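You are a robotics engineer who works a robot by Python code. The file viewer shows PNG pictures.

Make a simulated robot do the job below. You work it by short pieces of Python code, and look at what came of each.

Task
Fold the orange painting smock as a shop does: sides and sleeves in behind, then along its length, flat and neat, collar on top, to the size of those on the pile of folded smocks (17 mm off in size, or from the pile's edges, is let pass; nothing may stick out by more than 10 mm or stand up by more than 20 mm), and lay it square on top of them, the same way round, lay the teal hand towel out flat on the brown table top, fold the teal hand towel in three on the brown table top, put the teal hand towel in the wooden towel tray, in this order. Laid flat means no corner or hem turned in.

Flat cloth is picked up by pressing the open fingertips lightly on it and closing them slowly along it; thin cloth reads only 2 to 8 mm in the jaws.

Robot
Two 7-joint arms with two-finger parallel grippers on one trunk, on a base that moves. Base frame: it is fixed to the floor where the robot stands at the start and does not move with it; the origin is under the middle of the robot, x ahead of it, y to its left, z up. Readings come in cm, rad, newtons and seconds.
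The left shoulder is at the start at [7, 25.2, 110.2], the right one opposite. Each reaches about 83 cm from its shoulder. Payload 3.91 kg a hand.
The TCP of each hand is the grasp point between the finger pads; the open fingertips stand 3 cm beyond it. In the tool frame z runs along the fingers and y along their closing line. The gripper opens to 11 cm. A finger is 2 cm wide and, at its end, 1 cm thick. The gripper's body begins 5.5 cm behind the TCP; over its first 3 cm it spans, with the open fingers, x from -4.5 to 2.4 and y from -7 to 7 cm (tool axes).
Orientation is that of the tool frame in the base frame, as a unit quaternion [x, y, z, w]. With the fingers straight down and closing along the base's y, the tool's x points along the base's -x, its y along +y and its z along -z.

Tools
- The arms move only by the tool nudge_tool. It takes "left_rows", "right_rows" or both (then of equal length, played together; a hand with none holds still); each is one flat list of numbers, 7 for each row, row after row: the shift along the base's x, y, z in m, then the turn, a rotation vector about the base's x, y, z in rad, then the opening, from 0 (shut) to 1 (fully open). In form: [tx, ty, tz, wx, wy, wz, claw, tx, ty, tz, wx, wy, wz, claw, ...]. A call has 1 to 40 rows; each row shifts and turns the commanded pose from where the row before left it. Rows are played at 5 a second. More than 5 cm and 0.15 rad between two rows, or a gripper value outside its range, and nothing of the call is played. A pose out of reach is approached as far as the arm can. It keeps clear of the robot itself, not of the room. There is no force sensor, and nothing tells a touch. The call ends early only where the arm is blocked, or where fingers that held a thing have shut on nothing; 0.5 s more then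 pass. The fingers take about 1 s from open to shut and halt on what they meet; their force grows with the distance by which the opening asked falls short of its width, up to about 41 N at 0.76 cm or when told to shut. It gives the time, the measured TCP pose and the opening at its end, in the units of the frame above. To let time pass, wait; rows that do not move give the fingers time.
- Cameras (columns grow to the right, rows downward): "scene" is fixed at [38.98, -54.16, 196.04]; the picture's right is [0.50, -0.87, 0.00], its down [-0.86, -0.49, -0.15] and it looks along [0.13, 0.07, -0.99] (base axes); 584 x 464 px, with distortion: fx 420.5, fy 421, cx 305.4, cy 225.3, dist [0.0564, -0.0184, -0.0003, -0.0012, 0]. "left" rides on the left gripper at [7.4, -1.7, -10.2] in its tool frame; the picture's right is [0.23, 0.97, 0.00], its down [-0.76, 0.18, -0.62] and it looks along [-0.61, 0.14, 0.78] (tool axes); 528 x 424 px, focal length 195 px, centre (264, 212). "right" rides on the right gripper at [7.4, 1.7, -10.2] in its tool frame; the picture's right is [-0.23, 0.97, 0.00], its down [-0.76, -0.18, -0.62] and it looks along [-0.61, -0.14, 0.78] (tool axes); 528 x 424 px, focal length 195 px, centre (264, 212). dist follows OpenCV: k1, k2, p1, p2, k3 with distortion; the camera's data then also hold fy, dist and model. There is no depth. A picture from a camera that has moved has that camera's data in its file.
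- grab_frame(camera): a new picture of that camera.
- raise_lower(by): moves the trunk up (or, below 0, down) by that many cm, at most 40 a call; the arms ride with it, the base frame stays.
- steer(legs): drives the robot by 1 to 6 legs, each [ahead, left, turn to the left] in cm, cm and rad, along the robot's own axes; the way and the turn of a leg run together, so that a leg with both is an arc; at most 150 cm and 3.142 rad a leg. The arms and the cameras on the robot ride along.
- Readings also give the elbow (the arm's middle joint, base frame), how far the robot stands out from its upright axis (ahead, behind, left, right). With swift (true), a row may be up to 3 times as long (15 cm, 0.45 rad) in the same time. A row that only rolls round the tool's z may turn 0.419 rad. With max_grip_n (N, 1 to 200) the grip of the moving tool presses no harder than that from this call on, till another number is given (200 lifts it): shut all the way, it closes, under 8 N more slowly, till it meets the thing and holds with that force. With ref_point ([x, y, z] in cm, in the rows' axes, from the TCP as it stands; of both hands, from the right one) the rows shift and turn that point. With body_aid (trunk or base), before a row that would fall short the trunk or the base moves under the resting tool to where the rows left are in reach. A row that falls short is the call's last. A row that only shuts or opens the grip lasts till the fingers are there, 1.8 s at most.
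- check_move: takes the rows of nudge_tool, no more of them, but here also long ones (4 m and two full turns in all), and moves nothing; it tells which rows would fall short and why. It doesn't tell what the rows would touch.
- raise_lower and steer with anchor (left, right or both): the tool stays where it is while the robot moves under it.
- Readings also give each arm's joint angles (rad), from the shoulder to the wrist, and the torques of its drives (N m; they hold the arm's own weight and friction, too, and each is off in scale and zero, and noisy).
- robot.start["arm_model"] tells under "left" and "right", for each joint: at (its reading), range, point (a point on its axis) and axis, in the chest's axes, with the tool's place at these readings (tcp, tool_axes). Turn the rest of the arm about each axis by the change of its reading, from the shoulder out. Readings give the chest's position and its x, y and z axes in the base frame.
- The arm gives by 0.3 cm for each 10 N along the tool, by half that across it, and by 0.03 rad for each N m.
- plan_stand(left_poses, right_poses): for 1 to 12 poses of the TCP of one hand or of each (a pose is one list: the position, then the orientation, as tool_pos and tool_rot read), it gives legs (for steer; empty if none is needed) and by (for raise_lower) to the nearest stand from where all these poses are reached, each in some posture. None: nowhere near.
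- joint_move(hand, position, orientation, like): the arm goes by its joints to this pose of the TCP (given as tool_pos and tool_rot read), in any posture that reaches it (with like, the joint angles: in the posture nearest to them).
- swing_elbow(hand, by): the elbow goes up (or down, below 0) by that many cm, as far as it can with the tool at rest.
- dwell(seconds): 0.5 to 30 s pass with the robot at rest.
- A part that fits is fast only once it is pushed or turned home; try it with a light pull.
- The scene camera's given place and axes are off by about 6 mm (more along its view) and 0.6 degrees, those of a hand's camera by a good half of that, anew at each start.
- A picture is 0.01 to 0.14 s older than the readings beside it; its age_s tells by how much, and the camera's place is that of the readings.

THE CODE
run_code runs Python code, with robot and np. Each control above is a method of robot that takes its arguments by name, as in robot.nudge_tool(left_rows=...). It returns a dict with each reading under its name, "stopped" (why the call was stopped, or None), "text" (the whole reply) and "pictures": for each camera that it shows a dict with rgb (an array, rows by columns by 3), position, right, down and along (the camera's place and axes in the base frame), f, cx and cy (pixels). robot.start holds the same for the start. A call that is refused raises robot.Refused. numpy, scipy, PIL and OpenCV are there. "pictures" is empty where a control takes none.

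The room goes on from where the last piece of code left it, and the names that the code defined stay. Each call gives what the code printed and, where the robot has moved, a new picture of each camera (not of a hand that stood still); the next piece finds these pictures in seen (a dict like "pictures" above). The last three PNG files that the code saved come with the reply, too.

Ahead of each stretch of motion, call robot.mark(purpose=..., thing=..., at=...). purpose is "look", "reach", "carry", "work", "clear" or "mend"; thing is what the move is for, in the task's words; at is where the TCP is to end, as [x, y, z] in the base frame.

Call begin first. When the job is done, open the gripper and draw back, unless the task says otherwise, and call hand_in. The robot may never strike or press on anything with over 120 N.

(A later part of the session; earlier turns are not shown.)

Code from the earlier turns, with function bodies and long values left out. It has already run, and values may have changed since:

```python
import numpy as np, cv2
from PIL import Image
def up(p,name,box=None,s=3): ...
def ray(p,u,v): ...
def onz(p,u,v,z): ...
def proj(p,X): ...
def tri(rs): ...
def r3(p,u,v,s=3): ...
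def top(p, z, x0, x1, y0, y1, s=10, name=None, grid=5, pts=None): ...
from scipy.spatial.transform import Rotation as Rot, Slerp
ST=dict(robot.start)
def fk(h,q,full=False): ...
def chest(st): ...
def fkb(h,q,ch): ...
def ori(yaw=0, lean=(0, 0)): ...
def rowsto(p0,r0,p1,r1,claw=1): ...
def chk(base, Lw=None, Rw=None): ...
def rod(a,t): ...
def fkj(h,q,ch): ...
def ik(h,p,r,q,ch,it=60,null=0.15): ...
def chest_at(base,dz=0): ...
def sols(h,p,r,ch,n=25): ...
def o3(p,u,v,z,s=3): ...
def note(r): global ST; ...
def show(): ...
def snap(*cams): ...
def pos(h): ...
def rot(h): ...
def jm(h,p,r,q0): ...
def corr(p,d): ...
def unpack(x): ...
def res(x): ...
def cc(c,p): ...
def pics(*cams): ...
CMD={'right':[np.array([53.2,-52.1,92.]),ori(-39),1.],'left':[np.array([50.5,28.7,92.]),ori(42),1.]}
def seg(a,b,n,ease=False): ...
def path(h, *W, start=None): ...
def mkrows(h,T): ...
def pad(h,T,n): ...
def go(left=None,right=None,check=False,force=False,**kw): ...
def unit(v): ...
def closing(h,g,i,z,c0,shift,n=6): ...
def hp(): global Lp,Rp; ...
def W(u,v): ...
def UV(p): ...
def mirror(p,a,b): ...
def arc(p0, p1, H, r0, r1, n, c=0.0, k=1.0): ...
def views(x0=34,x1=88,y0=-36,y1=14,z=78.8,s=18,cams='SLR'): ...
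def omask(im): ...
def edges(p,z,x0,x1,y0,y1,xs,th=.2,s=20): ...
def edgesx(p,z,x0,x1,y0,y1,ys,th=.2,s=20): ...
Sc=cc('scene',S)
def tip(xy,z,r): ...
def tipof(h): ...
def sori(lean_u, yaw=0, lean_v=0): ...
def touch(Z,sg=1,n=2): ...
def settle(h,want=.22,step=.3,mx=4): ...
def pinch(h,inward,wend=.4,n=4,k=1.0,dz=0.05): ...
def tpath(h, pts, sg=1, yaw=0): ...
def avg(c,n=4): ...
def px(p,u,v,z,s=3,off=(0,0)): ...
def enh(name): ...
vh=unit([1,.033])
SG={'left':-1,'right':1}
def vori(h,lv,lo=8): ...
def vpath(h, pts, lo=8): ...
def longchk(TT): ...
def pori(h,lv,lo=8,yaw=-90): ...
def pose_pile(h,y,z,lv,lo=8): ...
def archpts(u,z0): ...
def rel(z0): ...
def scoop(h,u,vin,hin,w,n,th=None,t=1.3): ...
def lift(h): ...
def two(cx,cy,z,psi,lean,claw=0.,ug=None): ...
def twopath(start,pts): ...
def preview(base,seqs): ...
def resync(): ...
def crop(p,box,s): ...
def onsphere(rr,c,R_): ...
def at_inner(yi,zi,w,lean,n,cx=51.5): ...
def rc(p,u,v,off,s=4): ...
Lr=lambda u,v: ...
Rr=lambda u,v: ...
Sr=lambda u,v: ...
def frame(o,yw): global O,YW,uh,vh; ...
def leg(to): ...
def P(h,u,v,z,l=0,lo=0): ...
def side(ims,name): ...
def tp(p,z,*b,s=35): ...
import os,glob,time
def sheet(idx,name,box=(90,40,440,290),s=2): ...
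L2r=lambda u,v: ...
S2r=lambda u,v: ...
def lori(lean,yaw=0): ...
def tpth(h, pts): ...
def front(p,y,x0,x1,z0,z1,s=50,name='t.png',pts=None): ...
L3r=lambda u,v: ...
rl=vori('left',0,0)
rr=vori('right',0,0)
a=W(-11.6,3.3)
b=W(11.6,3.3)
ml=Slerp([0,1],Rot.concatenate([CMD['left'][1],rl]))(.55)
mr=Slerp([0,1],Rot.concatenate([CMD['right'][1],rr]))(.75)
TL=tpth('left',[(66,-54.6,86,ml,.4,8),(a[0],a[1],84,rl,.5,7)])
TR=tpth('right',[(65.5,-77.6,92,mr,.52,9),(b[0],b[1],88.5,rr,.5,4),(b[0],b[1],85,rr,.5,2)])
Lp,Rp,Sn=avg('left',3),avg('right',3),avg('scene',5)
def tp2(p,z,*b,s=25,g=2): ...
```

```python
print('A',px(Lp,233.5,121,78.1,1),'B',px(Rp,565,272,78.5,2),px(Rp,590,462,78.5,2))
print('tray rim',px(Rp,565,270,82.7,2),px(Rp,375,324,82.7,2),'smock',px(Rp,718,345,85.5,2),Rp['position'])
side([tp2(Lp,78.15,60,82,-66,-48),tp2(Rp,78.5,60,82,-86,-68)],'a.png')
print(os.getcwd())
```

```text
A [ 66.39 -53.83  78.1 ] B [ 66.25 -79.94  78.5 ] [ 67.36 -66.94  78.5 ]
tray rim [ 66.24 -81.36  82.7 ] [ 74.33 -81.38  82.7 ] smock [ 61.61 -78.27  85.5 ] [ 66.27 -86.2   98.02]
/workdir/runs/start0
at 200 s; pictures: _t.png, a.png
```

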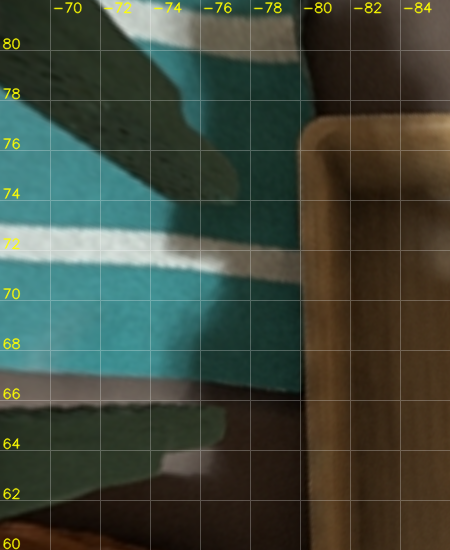

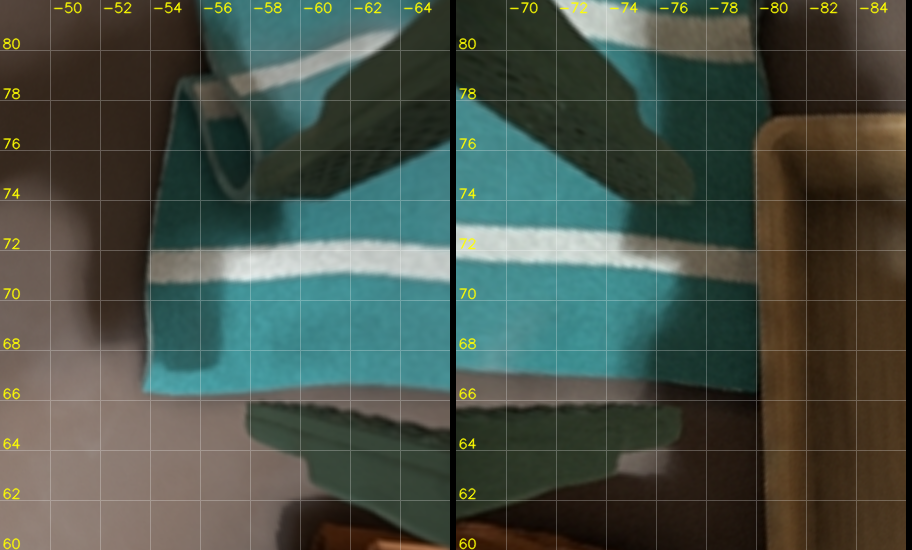

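```python
TL=tpth('left',[(69.5,-55.7,80.5,None,None,2),(69.5,-55.7,78.6,None,None,2),(69.5,-55.7,77.95,None,None,2)])
TR=tpth('right',[(69.7,-78.2,82.5,None,None,2),(69.7,-78.2,79.1,None,None,2),(69.7,-78.2,78.4,None,None,2)])
go(left=TL,right=TR)
Lp,Rp=pics('left','right');up(Lp,'l.png',(130,60,430,280),4);up(Rp,'r.png',(120,60,420,280),4)
```

```text
left cmd [ 69.5  -55.7   80.95] err [-0.05 -0.06  0.22] rot 0.002 w 5.47 tq [23.01, 1.51, 3.87, -2.17, -0.03, 0.17, 0.09]
right cmd [ 69.7 -78.2  81.4] err [ 0.1  -0.04  0.54] rot 0.009 w 5.33 tq [15.36, 0.12, 3.71, 0.62, 0.22, -0.03, 0.04]
at 202 s; pictures: scene, right, left, l.png, r.png
```

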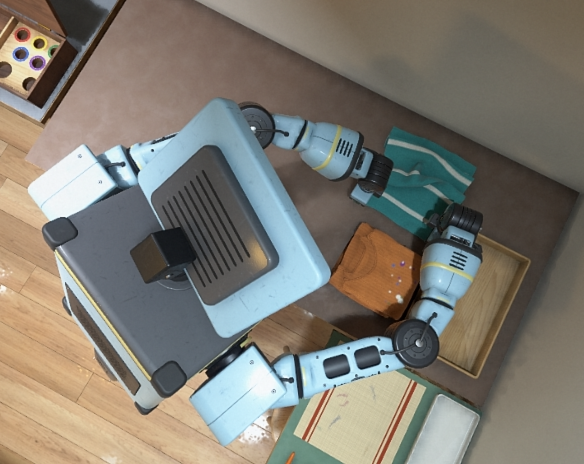

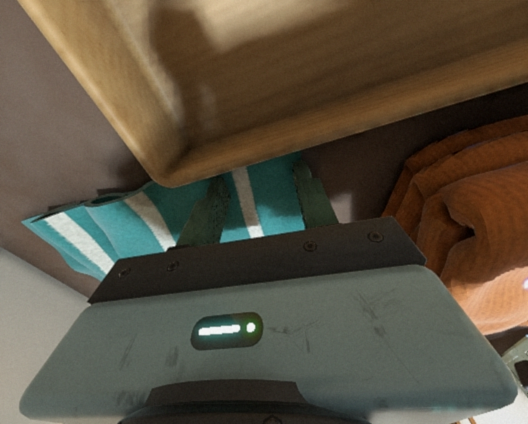

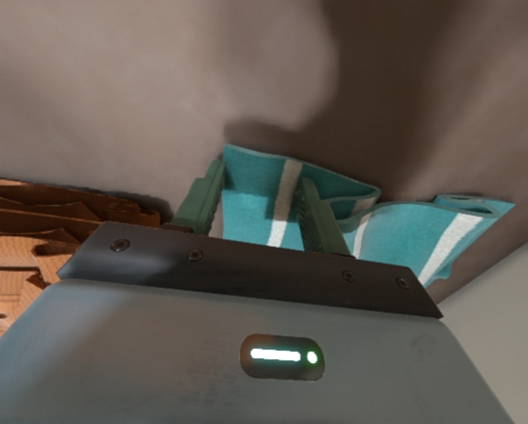

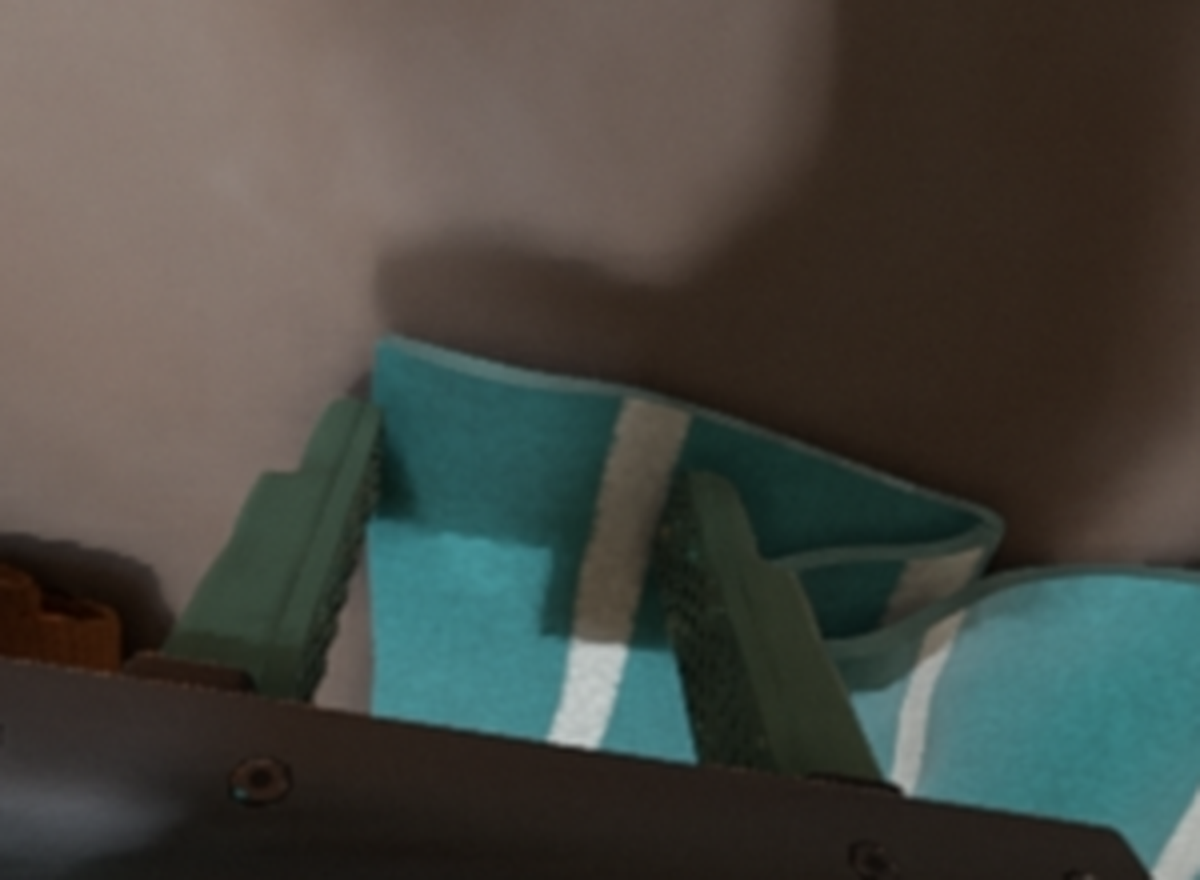

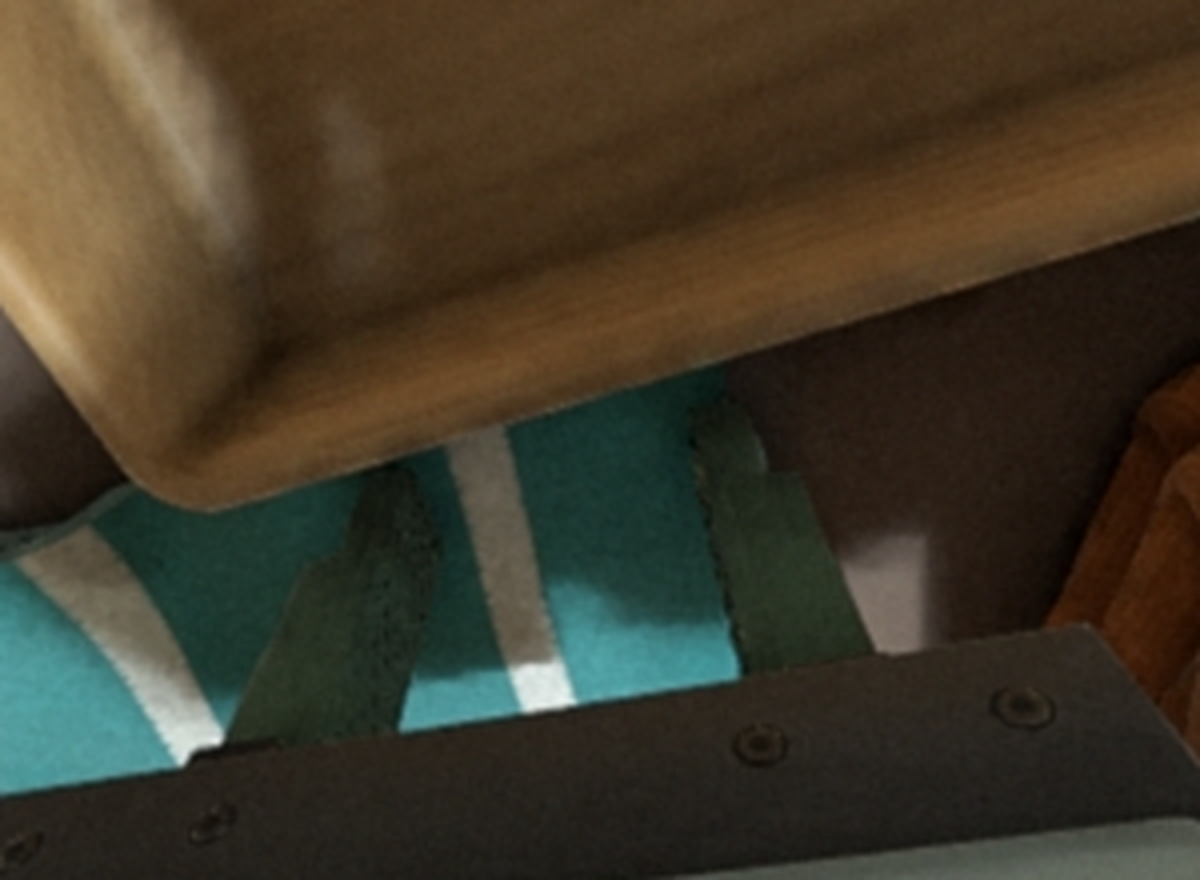

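```python
TL=pinch('left',vh,wend=.4,n=5,k=.5,dz=0.0);TR=pinch('right',vh,wend=.4,n=5,k=.5,dz=0.0)
for t in TR: t[0]=t[0]+[0,0,.25]
go(left=TL,right=TR,max_grip_n=200)
robot.mark(purpose='carry',thing='teal hand towel',at=[72.,-56.,90.])
go(left=path('left',(CMD['left'][0]+[.8,.5,7],None,None,3)),right=path('right',(CMD['right'][0]+[.8,.8,7],None,None,3)))
hp()
```

```text
left cmd [ 70.77 -55.77  80.95] err [-0.11 -0.08  0.22] rot 0.006 w 0.73 tq [21.77, 0.88, 3.47, -3.12, -0.29, 0.0, -0.08]
right cmd [ 70.97 -78.27  81.65] err [-0.05 -0.04  0.33] rot 0.007 w 0.69 tq [17.95, -0.5, 4.69, -0.24, -0.19, 0.37, 0.06]
left cmd [ 71.57 -55.27  87.95] err [-0.06 -0.04  0.  ] rot 0.006 w 0.7 tq [25.09, 1.5, 4.57, -4.02, -0.04, -0.04, 0.03]
right cmd [ 71.77 -77.47  88.65] err [ 0.04 -0.03 -0.04] rot 0.005 w 0.66 tq [22.72, 0.49, 6.64, 0.14, -0.01, -0.12, 0.03]
at 205 s; pictures: scene, right, left, l.png, r.png
```

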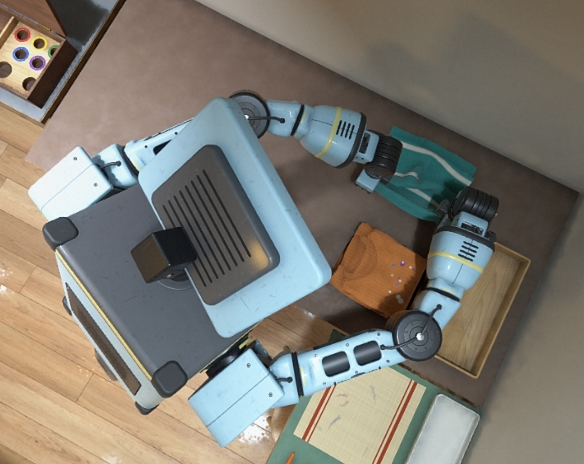

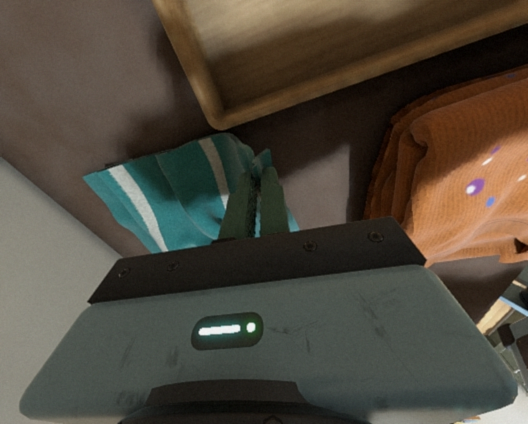

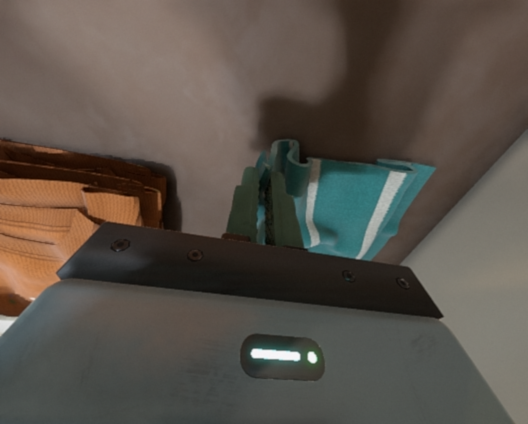

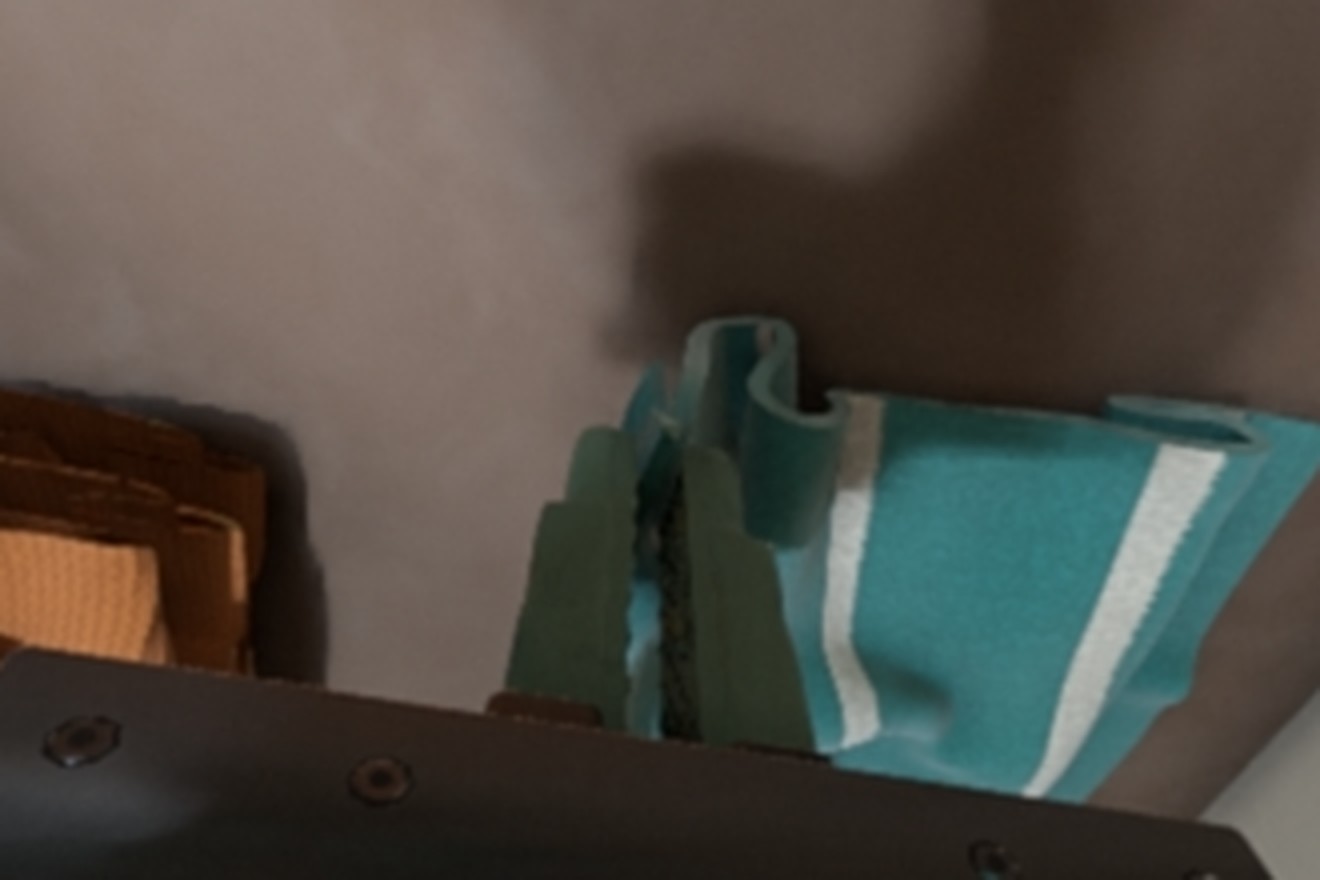

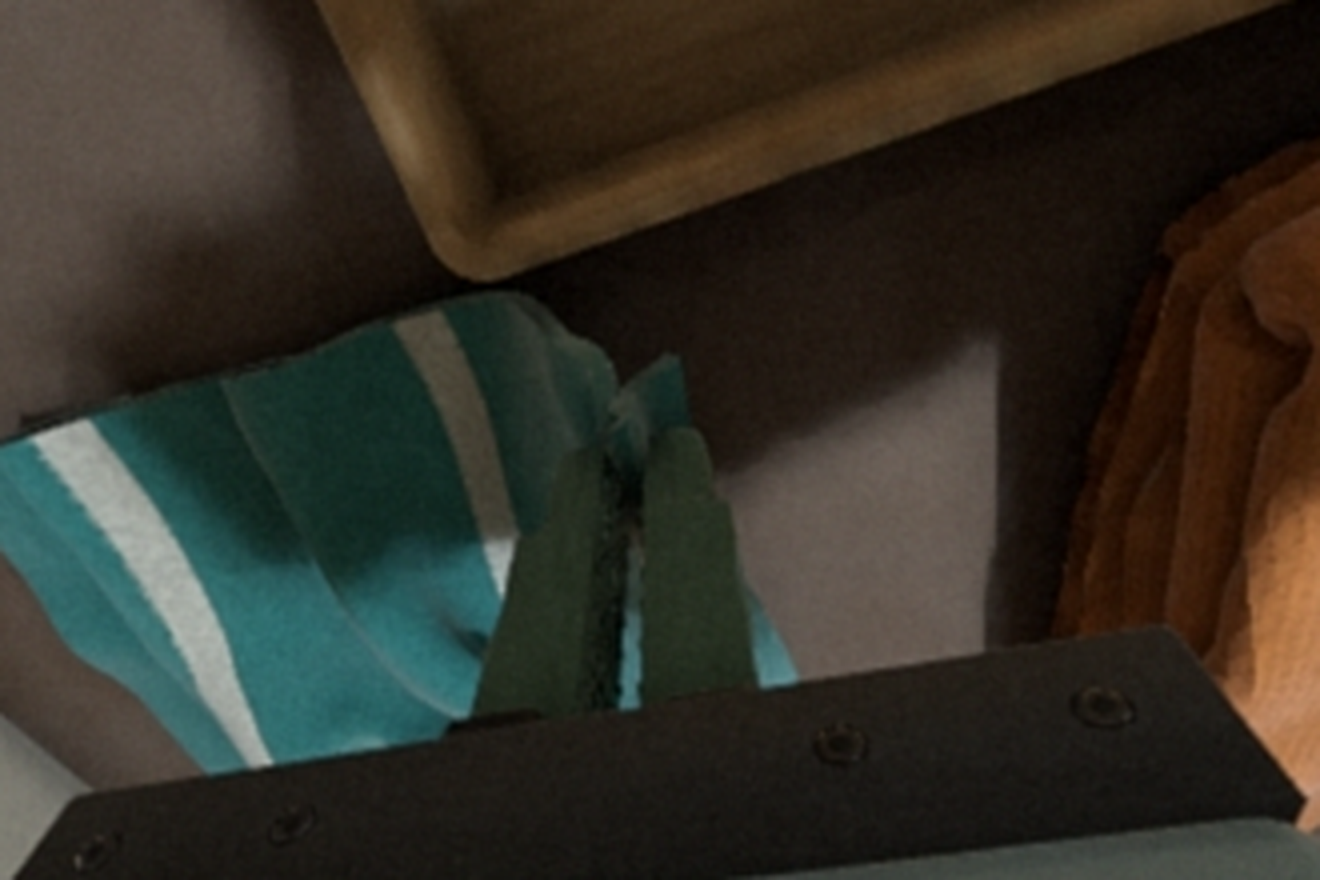

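```python
def pair(cx,cy,z,psi,lean,claw=0.,ug=11.25,ox=.8,dz=.55):
    a=np.radians(psi);u=np.array([np.sin(a),-np.cos(a)]);out={}
    for h in SG:
        r=Rot.from_euler('z',psi,degrees=True)*ori(SG[h]*90,(lean,0))
        R_=h=='right'
        out[h]=[tip(np.array([cx+ox*R_,cy])+SG[h]*ug*u,z+dz*R_,r),r,claw]
    return out
def pairpath(start,pts,**kw):
    T={h:[] for h in SG};a=np.array(start,float)
    for p in pts:
        b=np.array(p[:-1],float);n=p[-1]
        for i in range(1,n+1):
            q=pair(*(a+(b-a)*i/n),**kw)
            for h in SG: T[h].append(q[h])
        a=b
    return T
cur=[71.25,-66.4,85,-3,0,0,11.15]
print(pair(*cur)['left'][0],pair(*cur)['right'][0],CMD['left'][0],CMD['right'][0])
T=pairpath(cur,[(74,-63,99,-3,-18,0,11.25,5),(80,-53,114,-2,-36,0,11.25,6),(84,-42,121.5,-1,-45,0,11.25,4),(86,-32,122,0,-48,0,11.25,3),(86.5,-27.8,122,0,-49,0,11.25,3)])
print(longchk(T))
B2=(12,-27.6,0)
seq=[(86.5,-27.8,122,0,-49),(80,-27.8,112,0,-42),(66,-27.8,98,0,-30),(52,-27.8,86,0,-18),(44,-27.8,79,0,-5),(41,-27.8,78,0,0)]
for h in SG:
    q=ST[h+'_joint angles']
    for t in T[h]: q,e,m,pts=ik(h,t[0],t[1],q,chest(ST),null=.03)
    print(h,'end',q,round(e,2),round(m,2))
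    for s in seq:
        t=pair(*s)[h];q,e,m,pts=ik(h,t[0],t[1],q,chest_at(B2));print(h,s,q,round(e,2),round(m,2))
```

```text
[ 71.83 -55.27  88.  ] [ 71.47 -77.53  88.55] [ 71.57 -55.27  87.95] [ 71.77 -77.47  88.65]
right hand would fall short: row 20, 21 (row 20: the arm would meet the robot's body; short by 0.4 cm and 0.0 rad; the last pose is in reach with the trunk moved by 5.0 cm; with body_aid the robot looks for a place from which the rows are in reach)
left end [ 2.58  0.95 -1.39  1.82  1.19 -1.75 -0.47] 0.0 0.26
left (86.5, -27.8, 122, 0, -49) [ 2.45  0.23 -1.33  1.01  1.1  -1.42 -0.81] 0.0 0.52
left (80, -27.8, 112, 0, -42) [ 2.36  0.41 -1.42  1.46  1.16 -1.49 -0.53] 0.0 0.52
left (66, -27.8, 98, 0, -30) [ 2.3   0.58 -1.6   2.02  1.25 -1.5  -0.12] 0.0 0.5
left (52, -27.8, 86, 0, -18) [ 2.18  0.59 -1.79  2.36  1.2  -1.47  0.24] 0.0 0.15
left (44, -27.8, 79, 0, -5) [ 2.01  0.56 -1.87  2.41  1.19 -1.42  0.33] 0.0 0.1
left (41, -27.8, 78, 0, 0) [ 1.97  0.56 -1.87  2.43  1.22 -1.41  0.34] 0.0 0.09
right end [ 2.52 -0.23 -1.31  0.76  1.23 -1.3  -0.9 ] 0.0 0.17
right (86.5, -27.8, 122, 0, -49) [ 2.45  0.21 -1.31  0.95  1.09 -1.41 -0.86] 0.0 0.52
right (80, -27.8, 112, 0, -42) [ 2.36  0.41 -1.4   1.43  1.16 -1.48 -0.57] 0.0 0.52
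right (66, -27.8, 98, 0, -30) [ 2.3   0.59 -1.59  1.99  1.26 -1.5  -0.16] 0.0 0.51
right (52, -27.8, 86, 0, -18) [ 2.18  0.61 -1.77  2.35  1.21 -1.47  0.2 ] 0.0 0.16
right (44, -27.8, 79, 0, -5) [ 2.02  0.59 -1.85  2.4   1.21 -1.42  0.29] 0.0 0.11
right (41, -27.8, 78, 0, 0) [ 1.98  0.59 -1.86  2.42  1.25 -1.41  0.31] 0.0 0.09
at 205 s; pictures: scene
```

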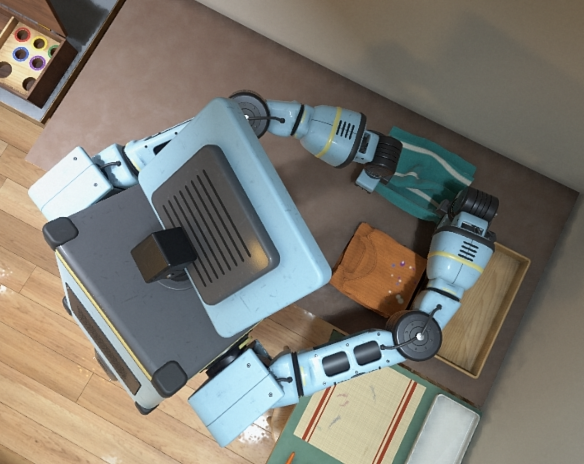

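```python
T=pairpath(cur,[(74,-63.5,99,-6,-18,0,11.25,5),(80.5,-57.5,114,-11,-37,0,11.25,6),(85,-53.5,122,-16,-47,0,11.25,5)])
robot.mark(purpose='carry',thing='teal hand towel',at=[82.,-27.6,124.])
go(left=T['left'],right=T['right'])
Lp,Rp,Sn=pics('left','right','scene');up(Lp,'l.png',None,2);up(Rp,'r.png',None,2);up(Sn,'s.png',(280,60,520,280),4);print(leg(B2))
```

```text
left cmd [ 85.99 -42.08 124.05] err [-0.05 -0.06  0.02] rot 0.002 w 0.66 tq [23.08, 1.01, 4.88, -3.45, -1.17, 0.46, -0.05]
right cmd [ 80.59 -63.71 124.6 ] err [ 0.06 -0.1  -0.08] rot 0.003 w 0.54 tq [21.19, 0.18, 6.4, -1.28, -0.66, 0.64, 0.05]
[-7.743429014879504, -1.109149953016855, 0.372]
at 211 s; pictures: scene, right, left, l.png, r.png, s.png
```

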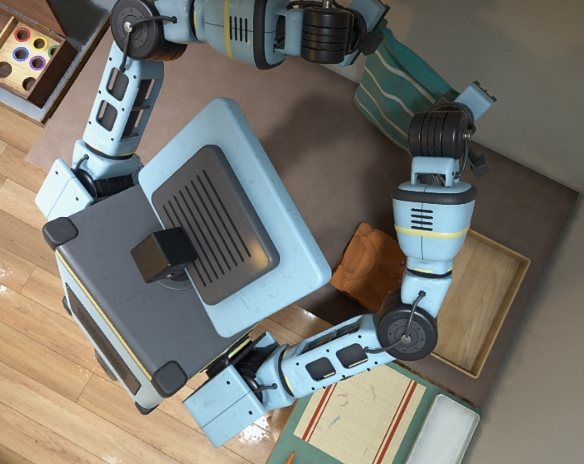

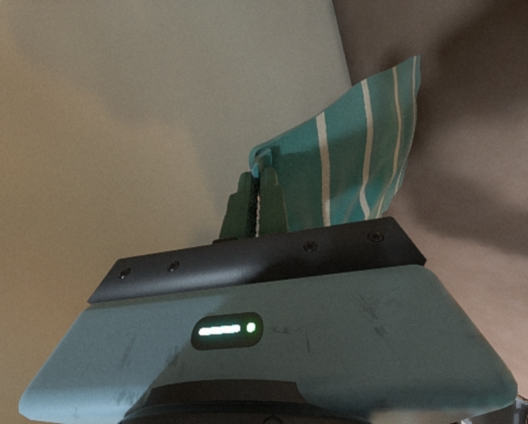

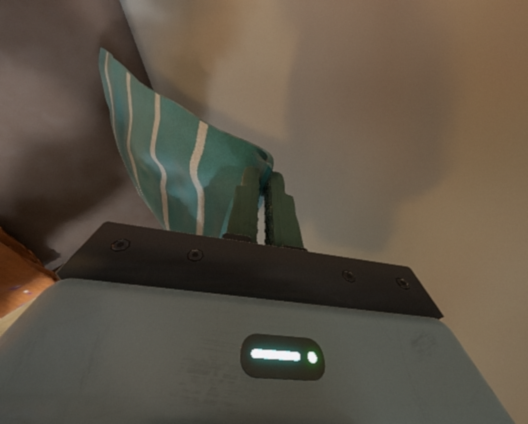

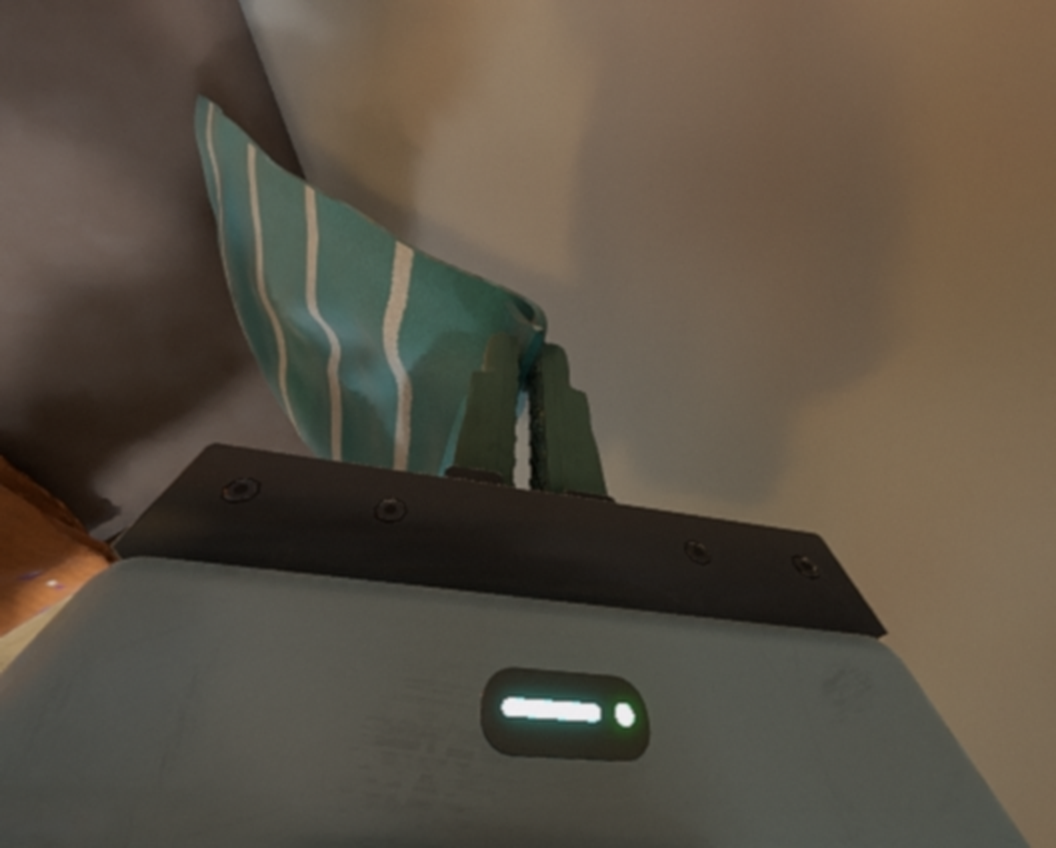

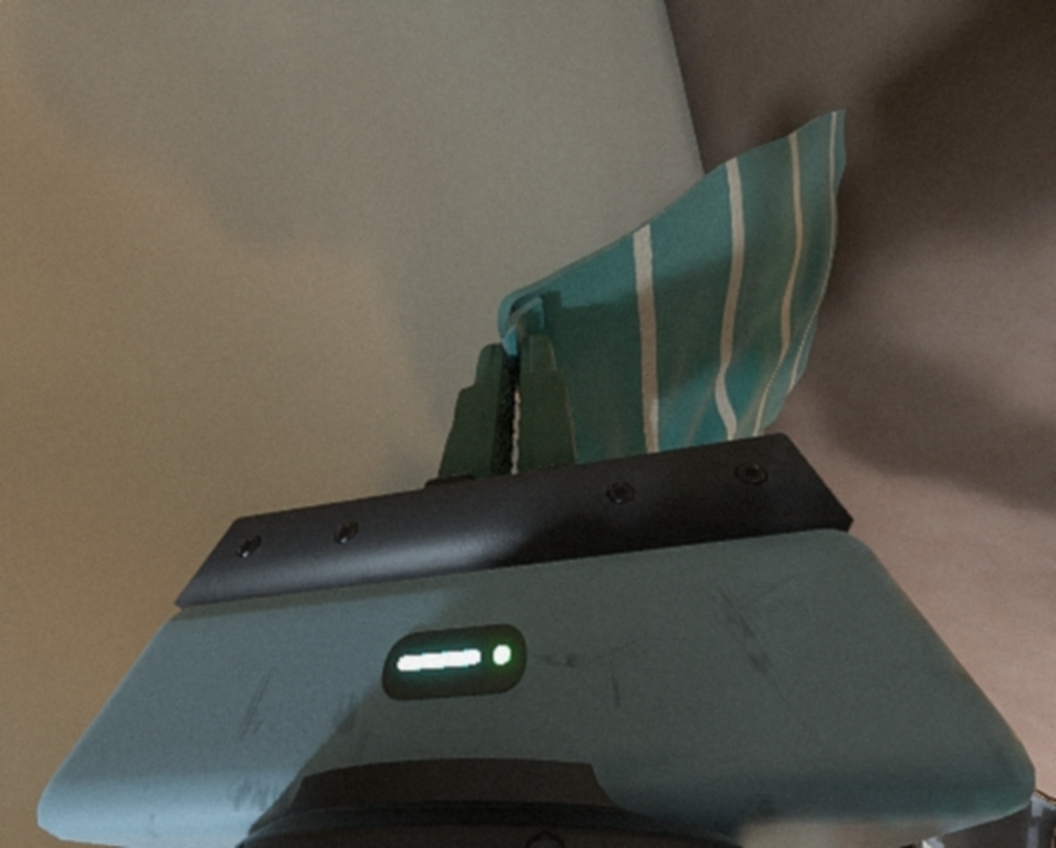

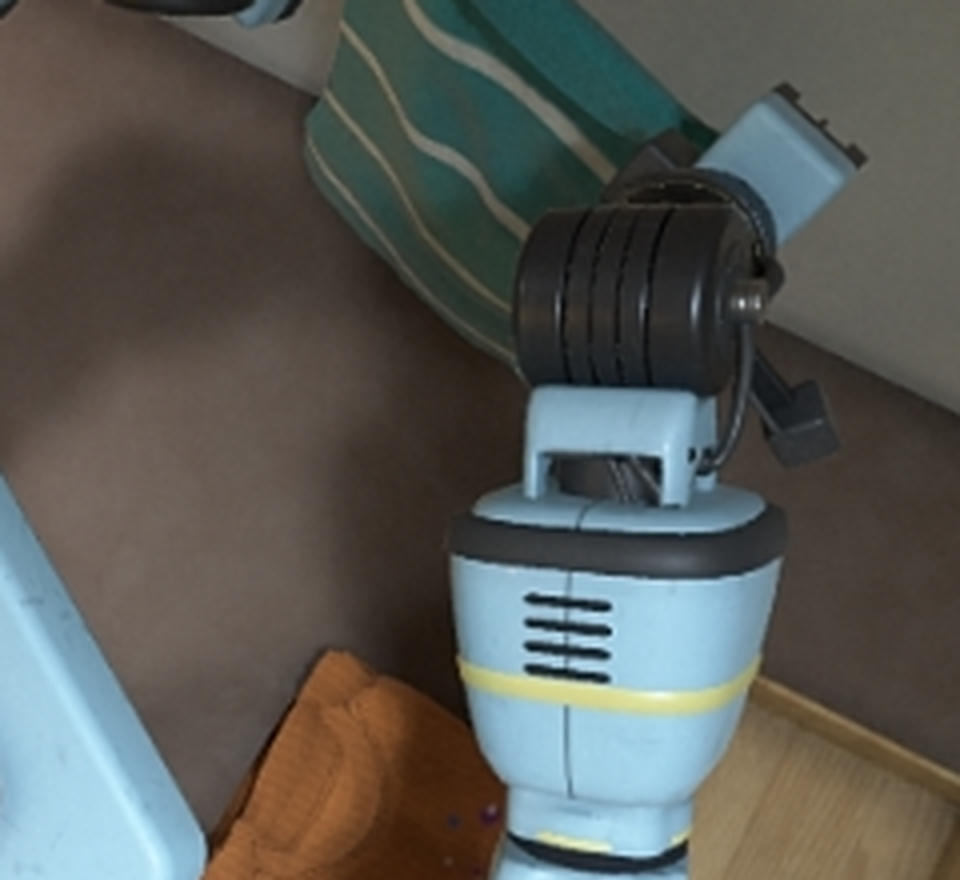

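```python
r=note(robot.steer(legs=[leg(B2)]));show();resync()
print(tipof('left'),tipof('right'))
Lp,Rp,Sn=pics('left','right','scene');up(Lp,'l.png',(50,20,350,270),3);up(Rp,'r.png',(200,20,500,270),3)
```

```text
left [78.57, -16.97, 124.06] [0.618, 0.677, 0.294, 0.27] w 0.66 q [2.697, 0.325, -1.716, 1.276, 1.4, -1.372, -0.513] tq [22.73, 1.01, 5.23, -3.23, -0.97, 0.32, 0.09]
right [81.32, -39.14, 124.51] [0.676, -0.619, 0.269, -0.295] w 0.54 q [2.52, 0.311, -1.438, 1.14, 1.283, -1.379, -0.813] tq [20.63, 0.0, 6.73, -1.55, -0.6, 0.53, -0.01]
t 213.8 base [12.07, -27.58, -0.006] chest [17.17, -27.99, 111.44]
[ 80.76 -16.78 122.02] [ 83.51 -38.94 122.47]
at 216 s; pictures: scene, right, left, l.png, r.png
```

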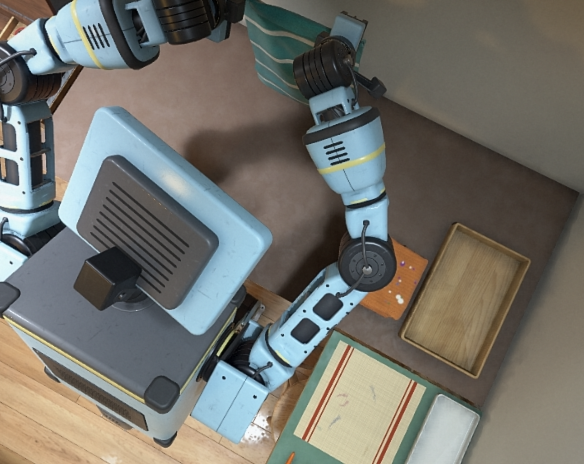

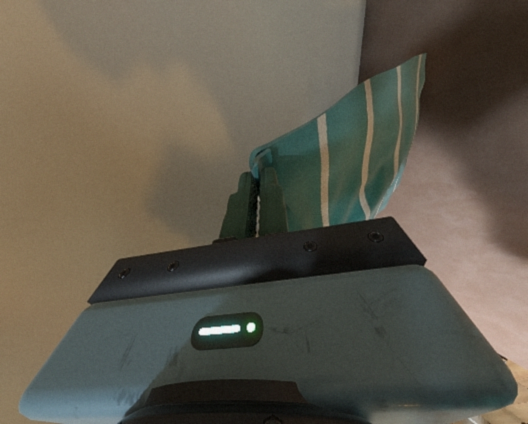

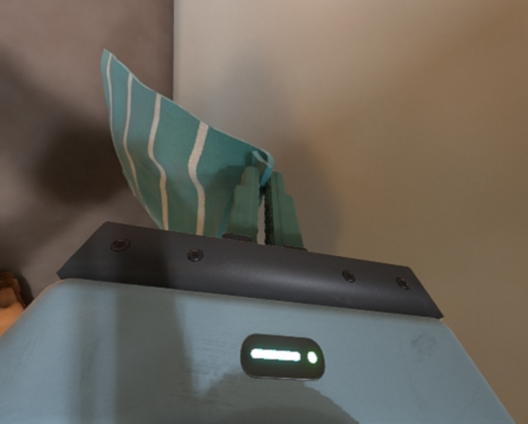

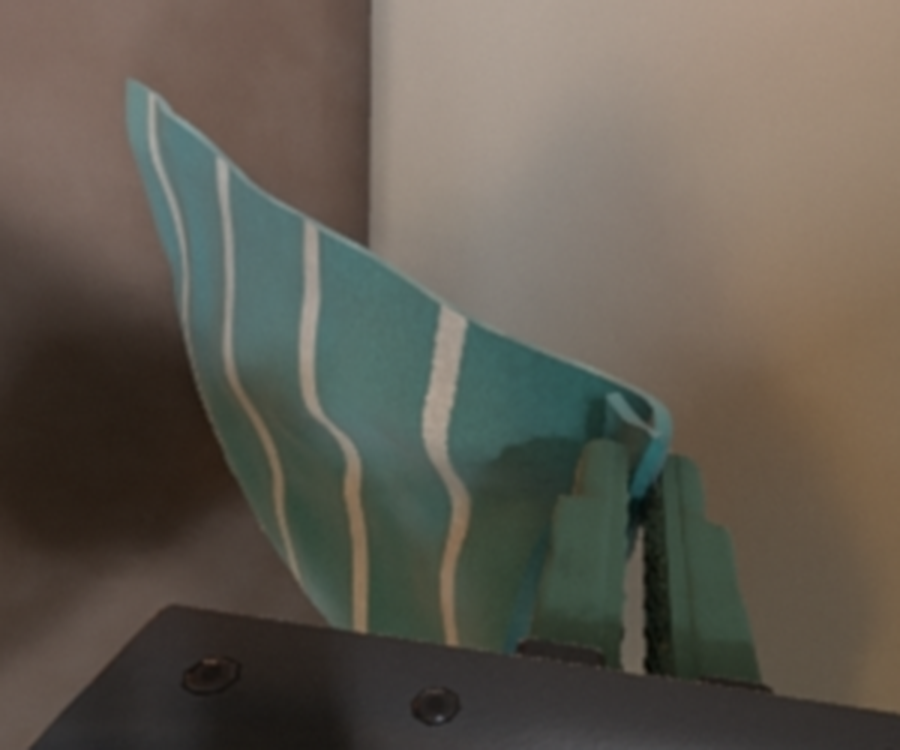

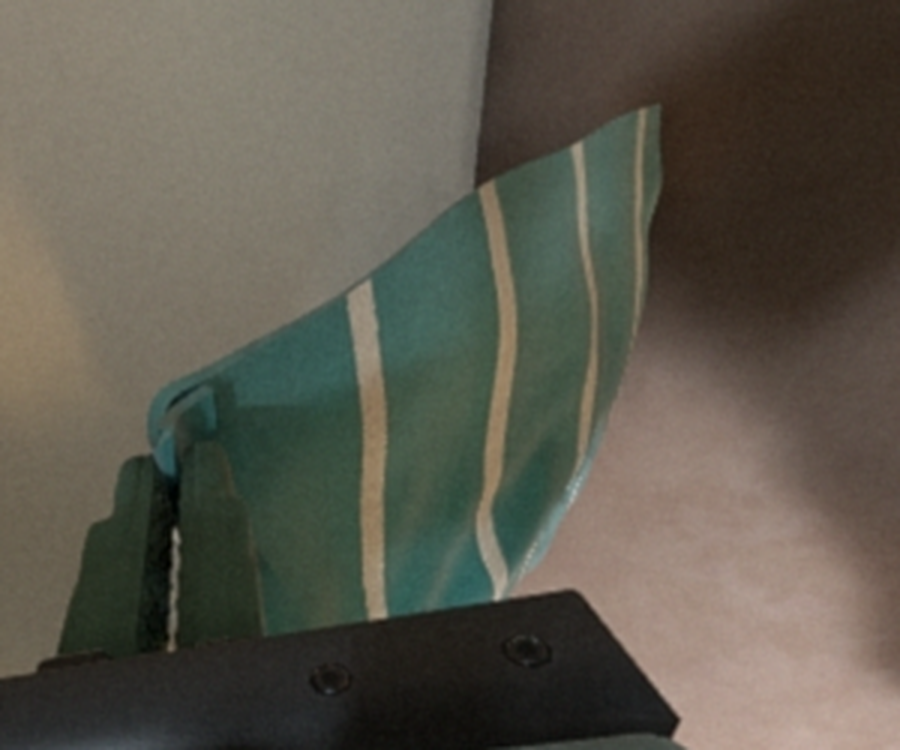

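```python
up(Sn,'s.png',(230,0,340,120),8)
for y in(-14.5,):
    o,d=rc(Lp,130,80,(50,20),3);print(o+d*(y-o[1])/d[1])
    for uv in[(152,94),(221,160),(311,223),(455,313)]:
        o,d=rc(Lp,*uv,(50,20),3);print(o+d*(y-o[1])/d[1])
o,d=rc(Rp,660,104,(200,20),3);print(o+d*(-41.3-o[1])/d[1])
print(tri([rc(Lp,130,80,(50,20),3),ray(Sn,258,77)]))
```

```text
[ 80.42 -14.5   86.4 ]
[ 80.29 -14.5   89.89]
[ 78.19 -14.5  103.78]
[ 77.85 -14.5  110.94]
[ 77.96 -14.5  117.72]
[ 84.91 -41.3   88.22]
(array([ 81.38, -14.81,  85.66]), [0.78, 0.78])
at 216 s; pictures: s.png
```

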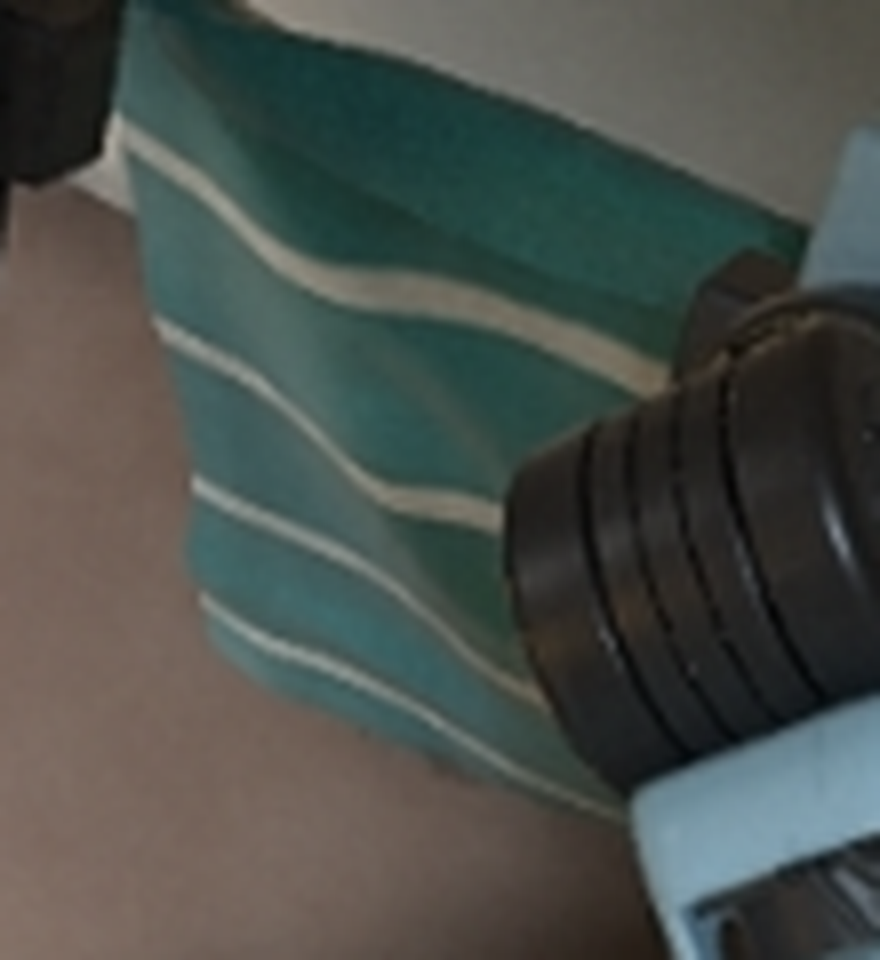

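```python
cur=[81.75,-27.85,122,5,-47,0,11.25]
T=pairpath(cur,[(87.5,-27.7,119.5,0,-50,0,11.25,4),(86.5,-27.7,117.5,0,-49,0,11.25,1),(80,-27.7,113,0,-44,0,11.25,3),(66,-27.7,101,0,-32,0,11.25,6),(54,-27.7,90,0,-20,0,11.25,6),(47.5,-27.7,82,0,-9,0,11.25,4),(44.6,-27.7,78.9,0,-2,0,11.25,3),(44.2,-27.7,78.25,0,0,0,11.25,2)],ox=.6,dz=.5)
robot.mark(purpose='work',thing='teal hand towel',at=[44.2,-27.7,81.2])
go(left=T['left'],right=T['right'])
cur=[44.2,-27.7,78.25,0,0,0,11.25]
Lp,Rp,Sn=pics('left','right','scene');up(Lp,'l.png',None,2);up(Rp,'r.png',None,2);top(Sn,78.1,35,98,-60,5,14,'t.png');
```

```text
left cmd [ 44.2  -16.45  81.25] err [ 0.11 -0.1   0.33] rot 0.006 w 0.45 tq [12.77, 0.62, 3.03, 2.8, 0.77, 0.3, -0.02]
right cmd [ 44.8  -38.95  81.75] err [-0.   -0.02  0.12] rot 0.005 w 0.55 tq [13.16, -0.43, 5.58, 1.87, 0.18, 0.09, 0.02]
at 223 s; pictures: scene, right, left, l.png, r.png, t.png
```

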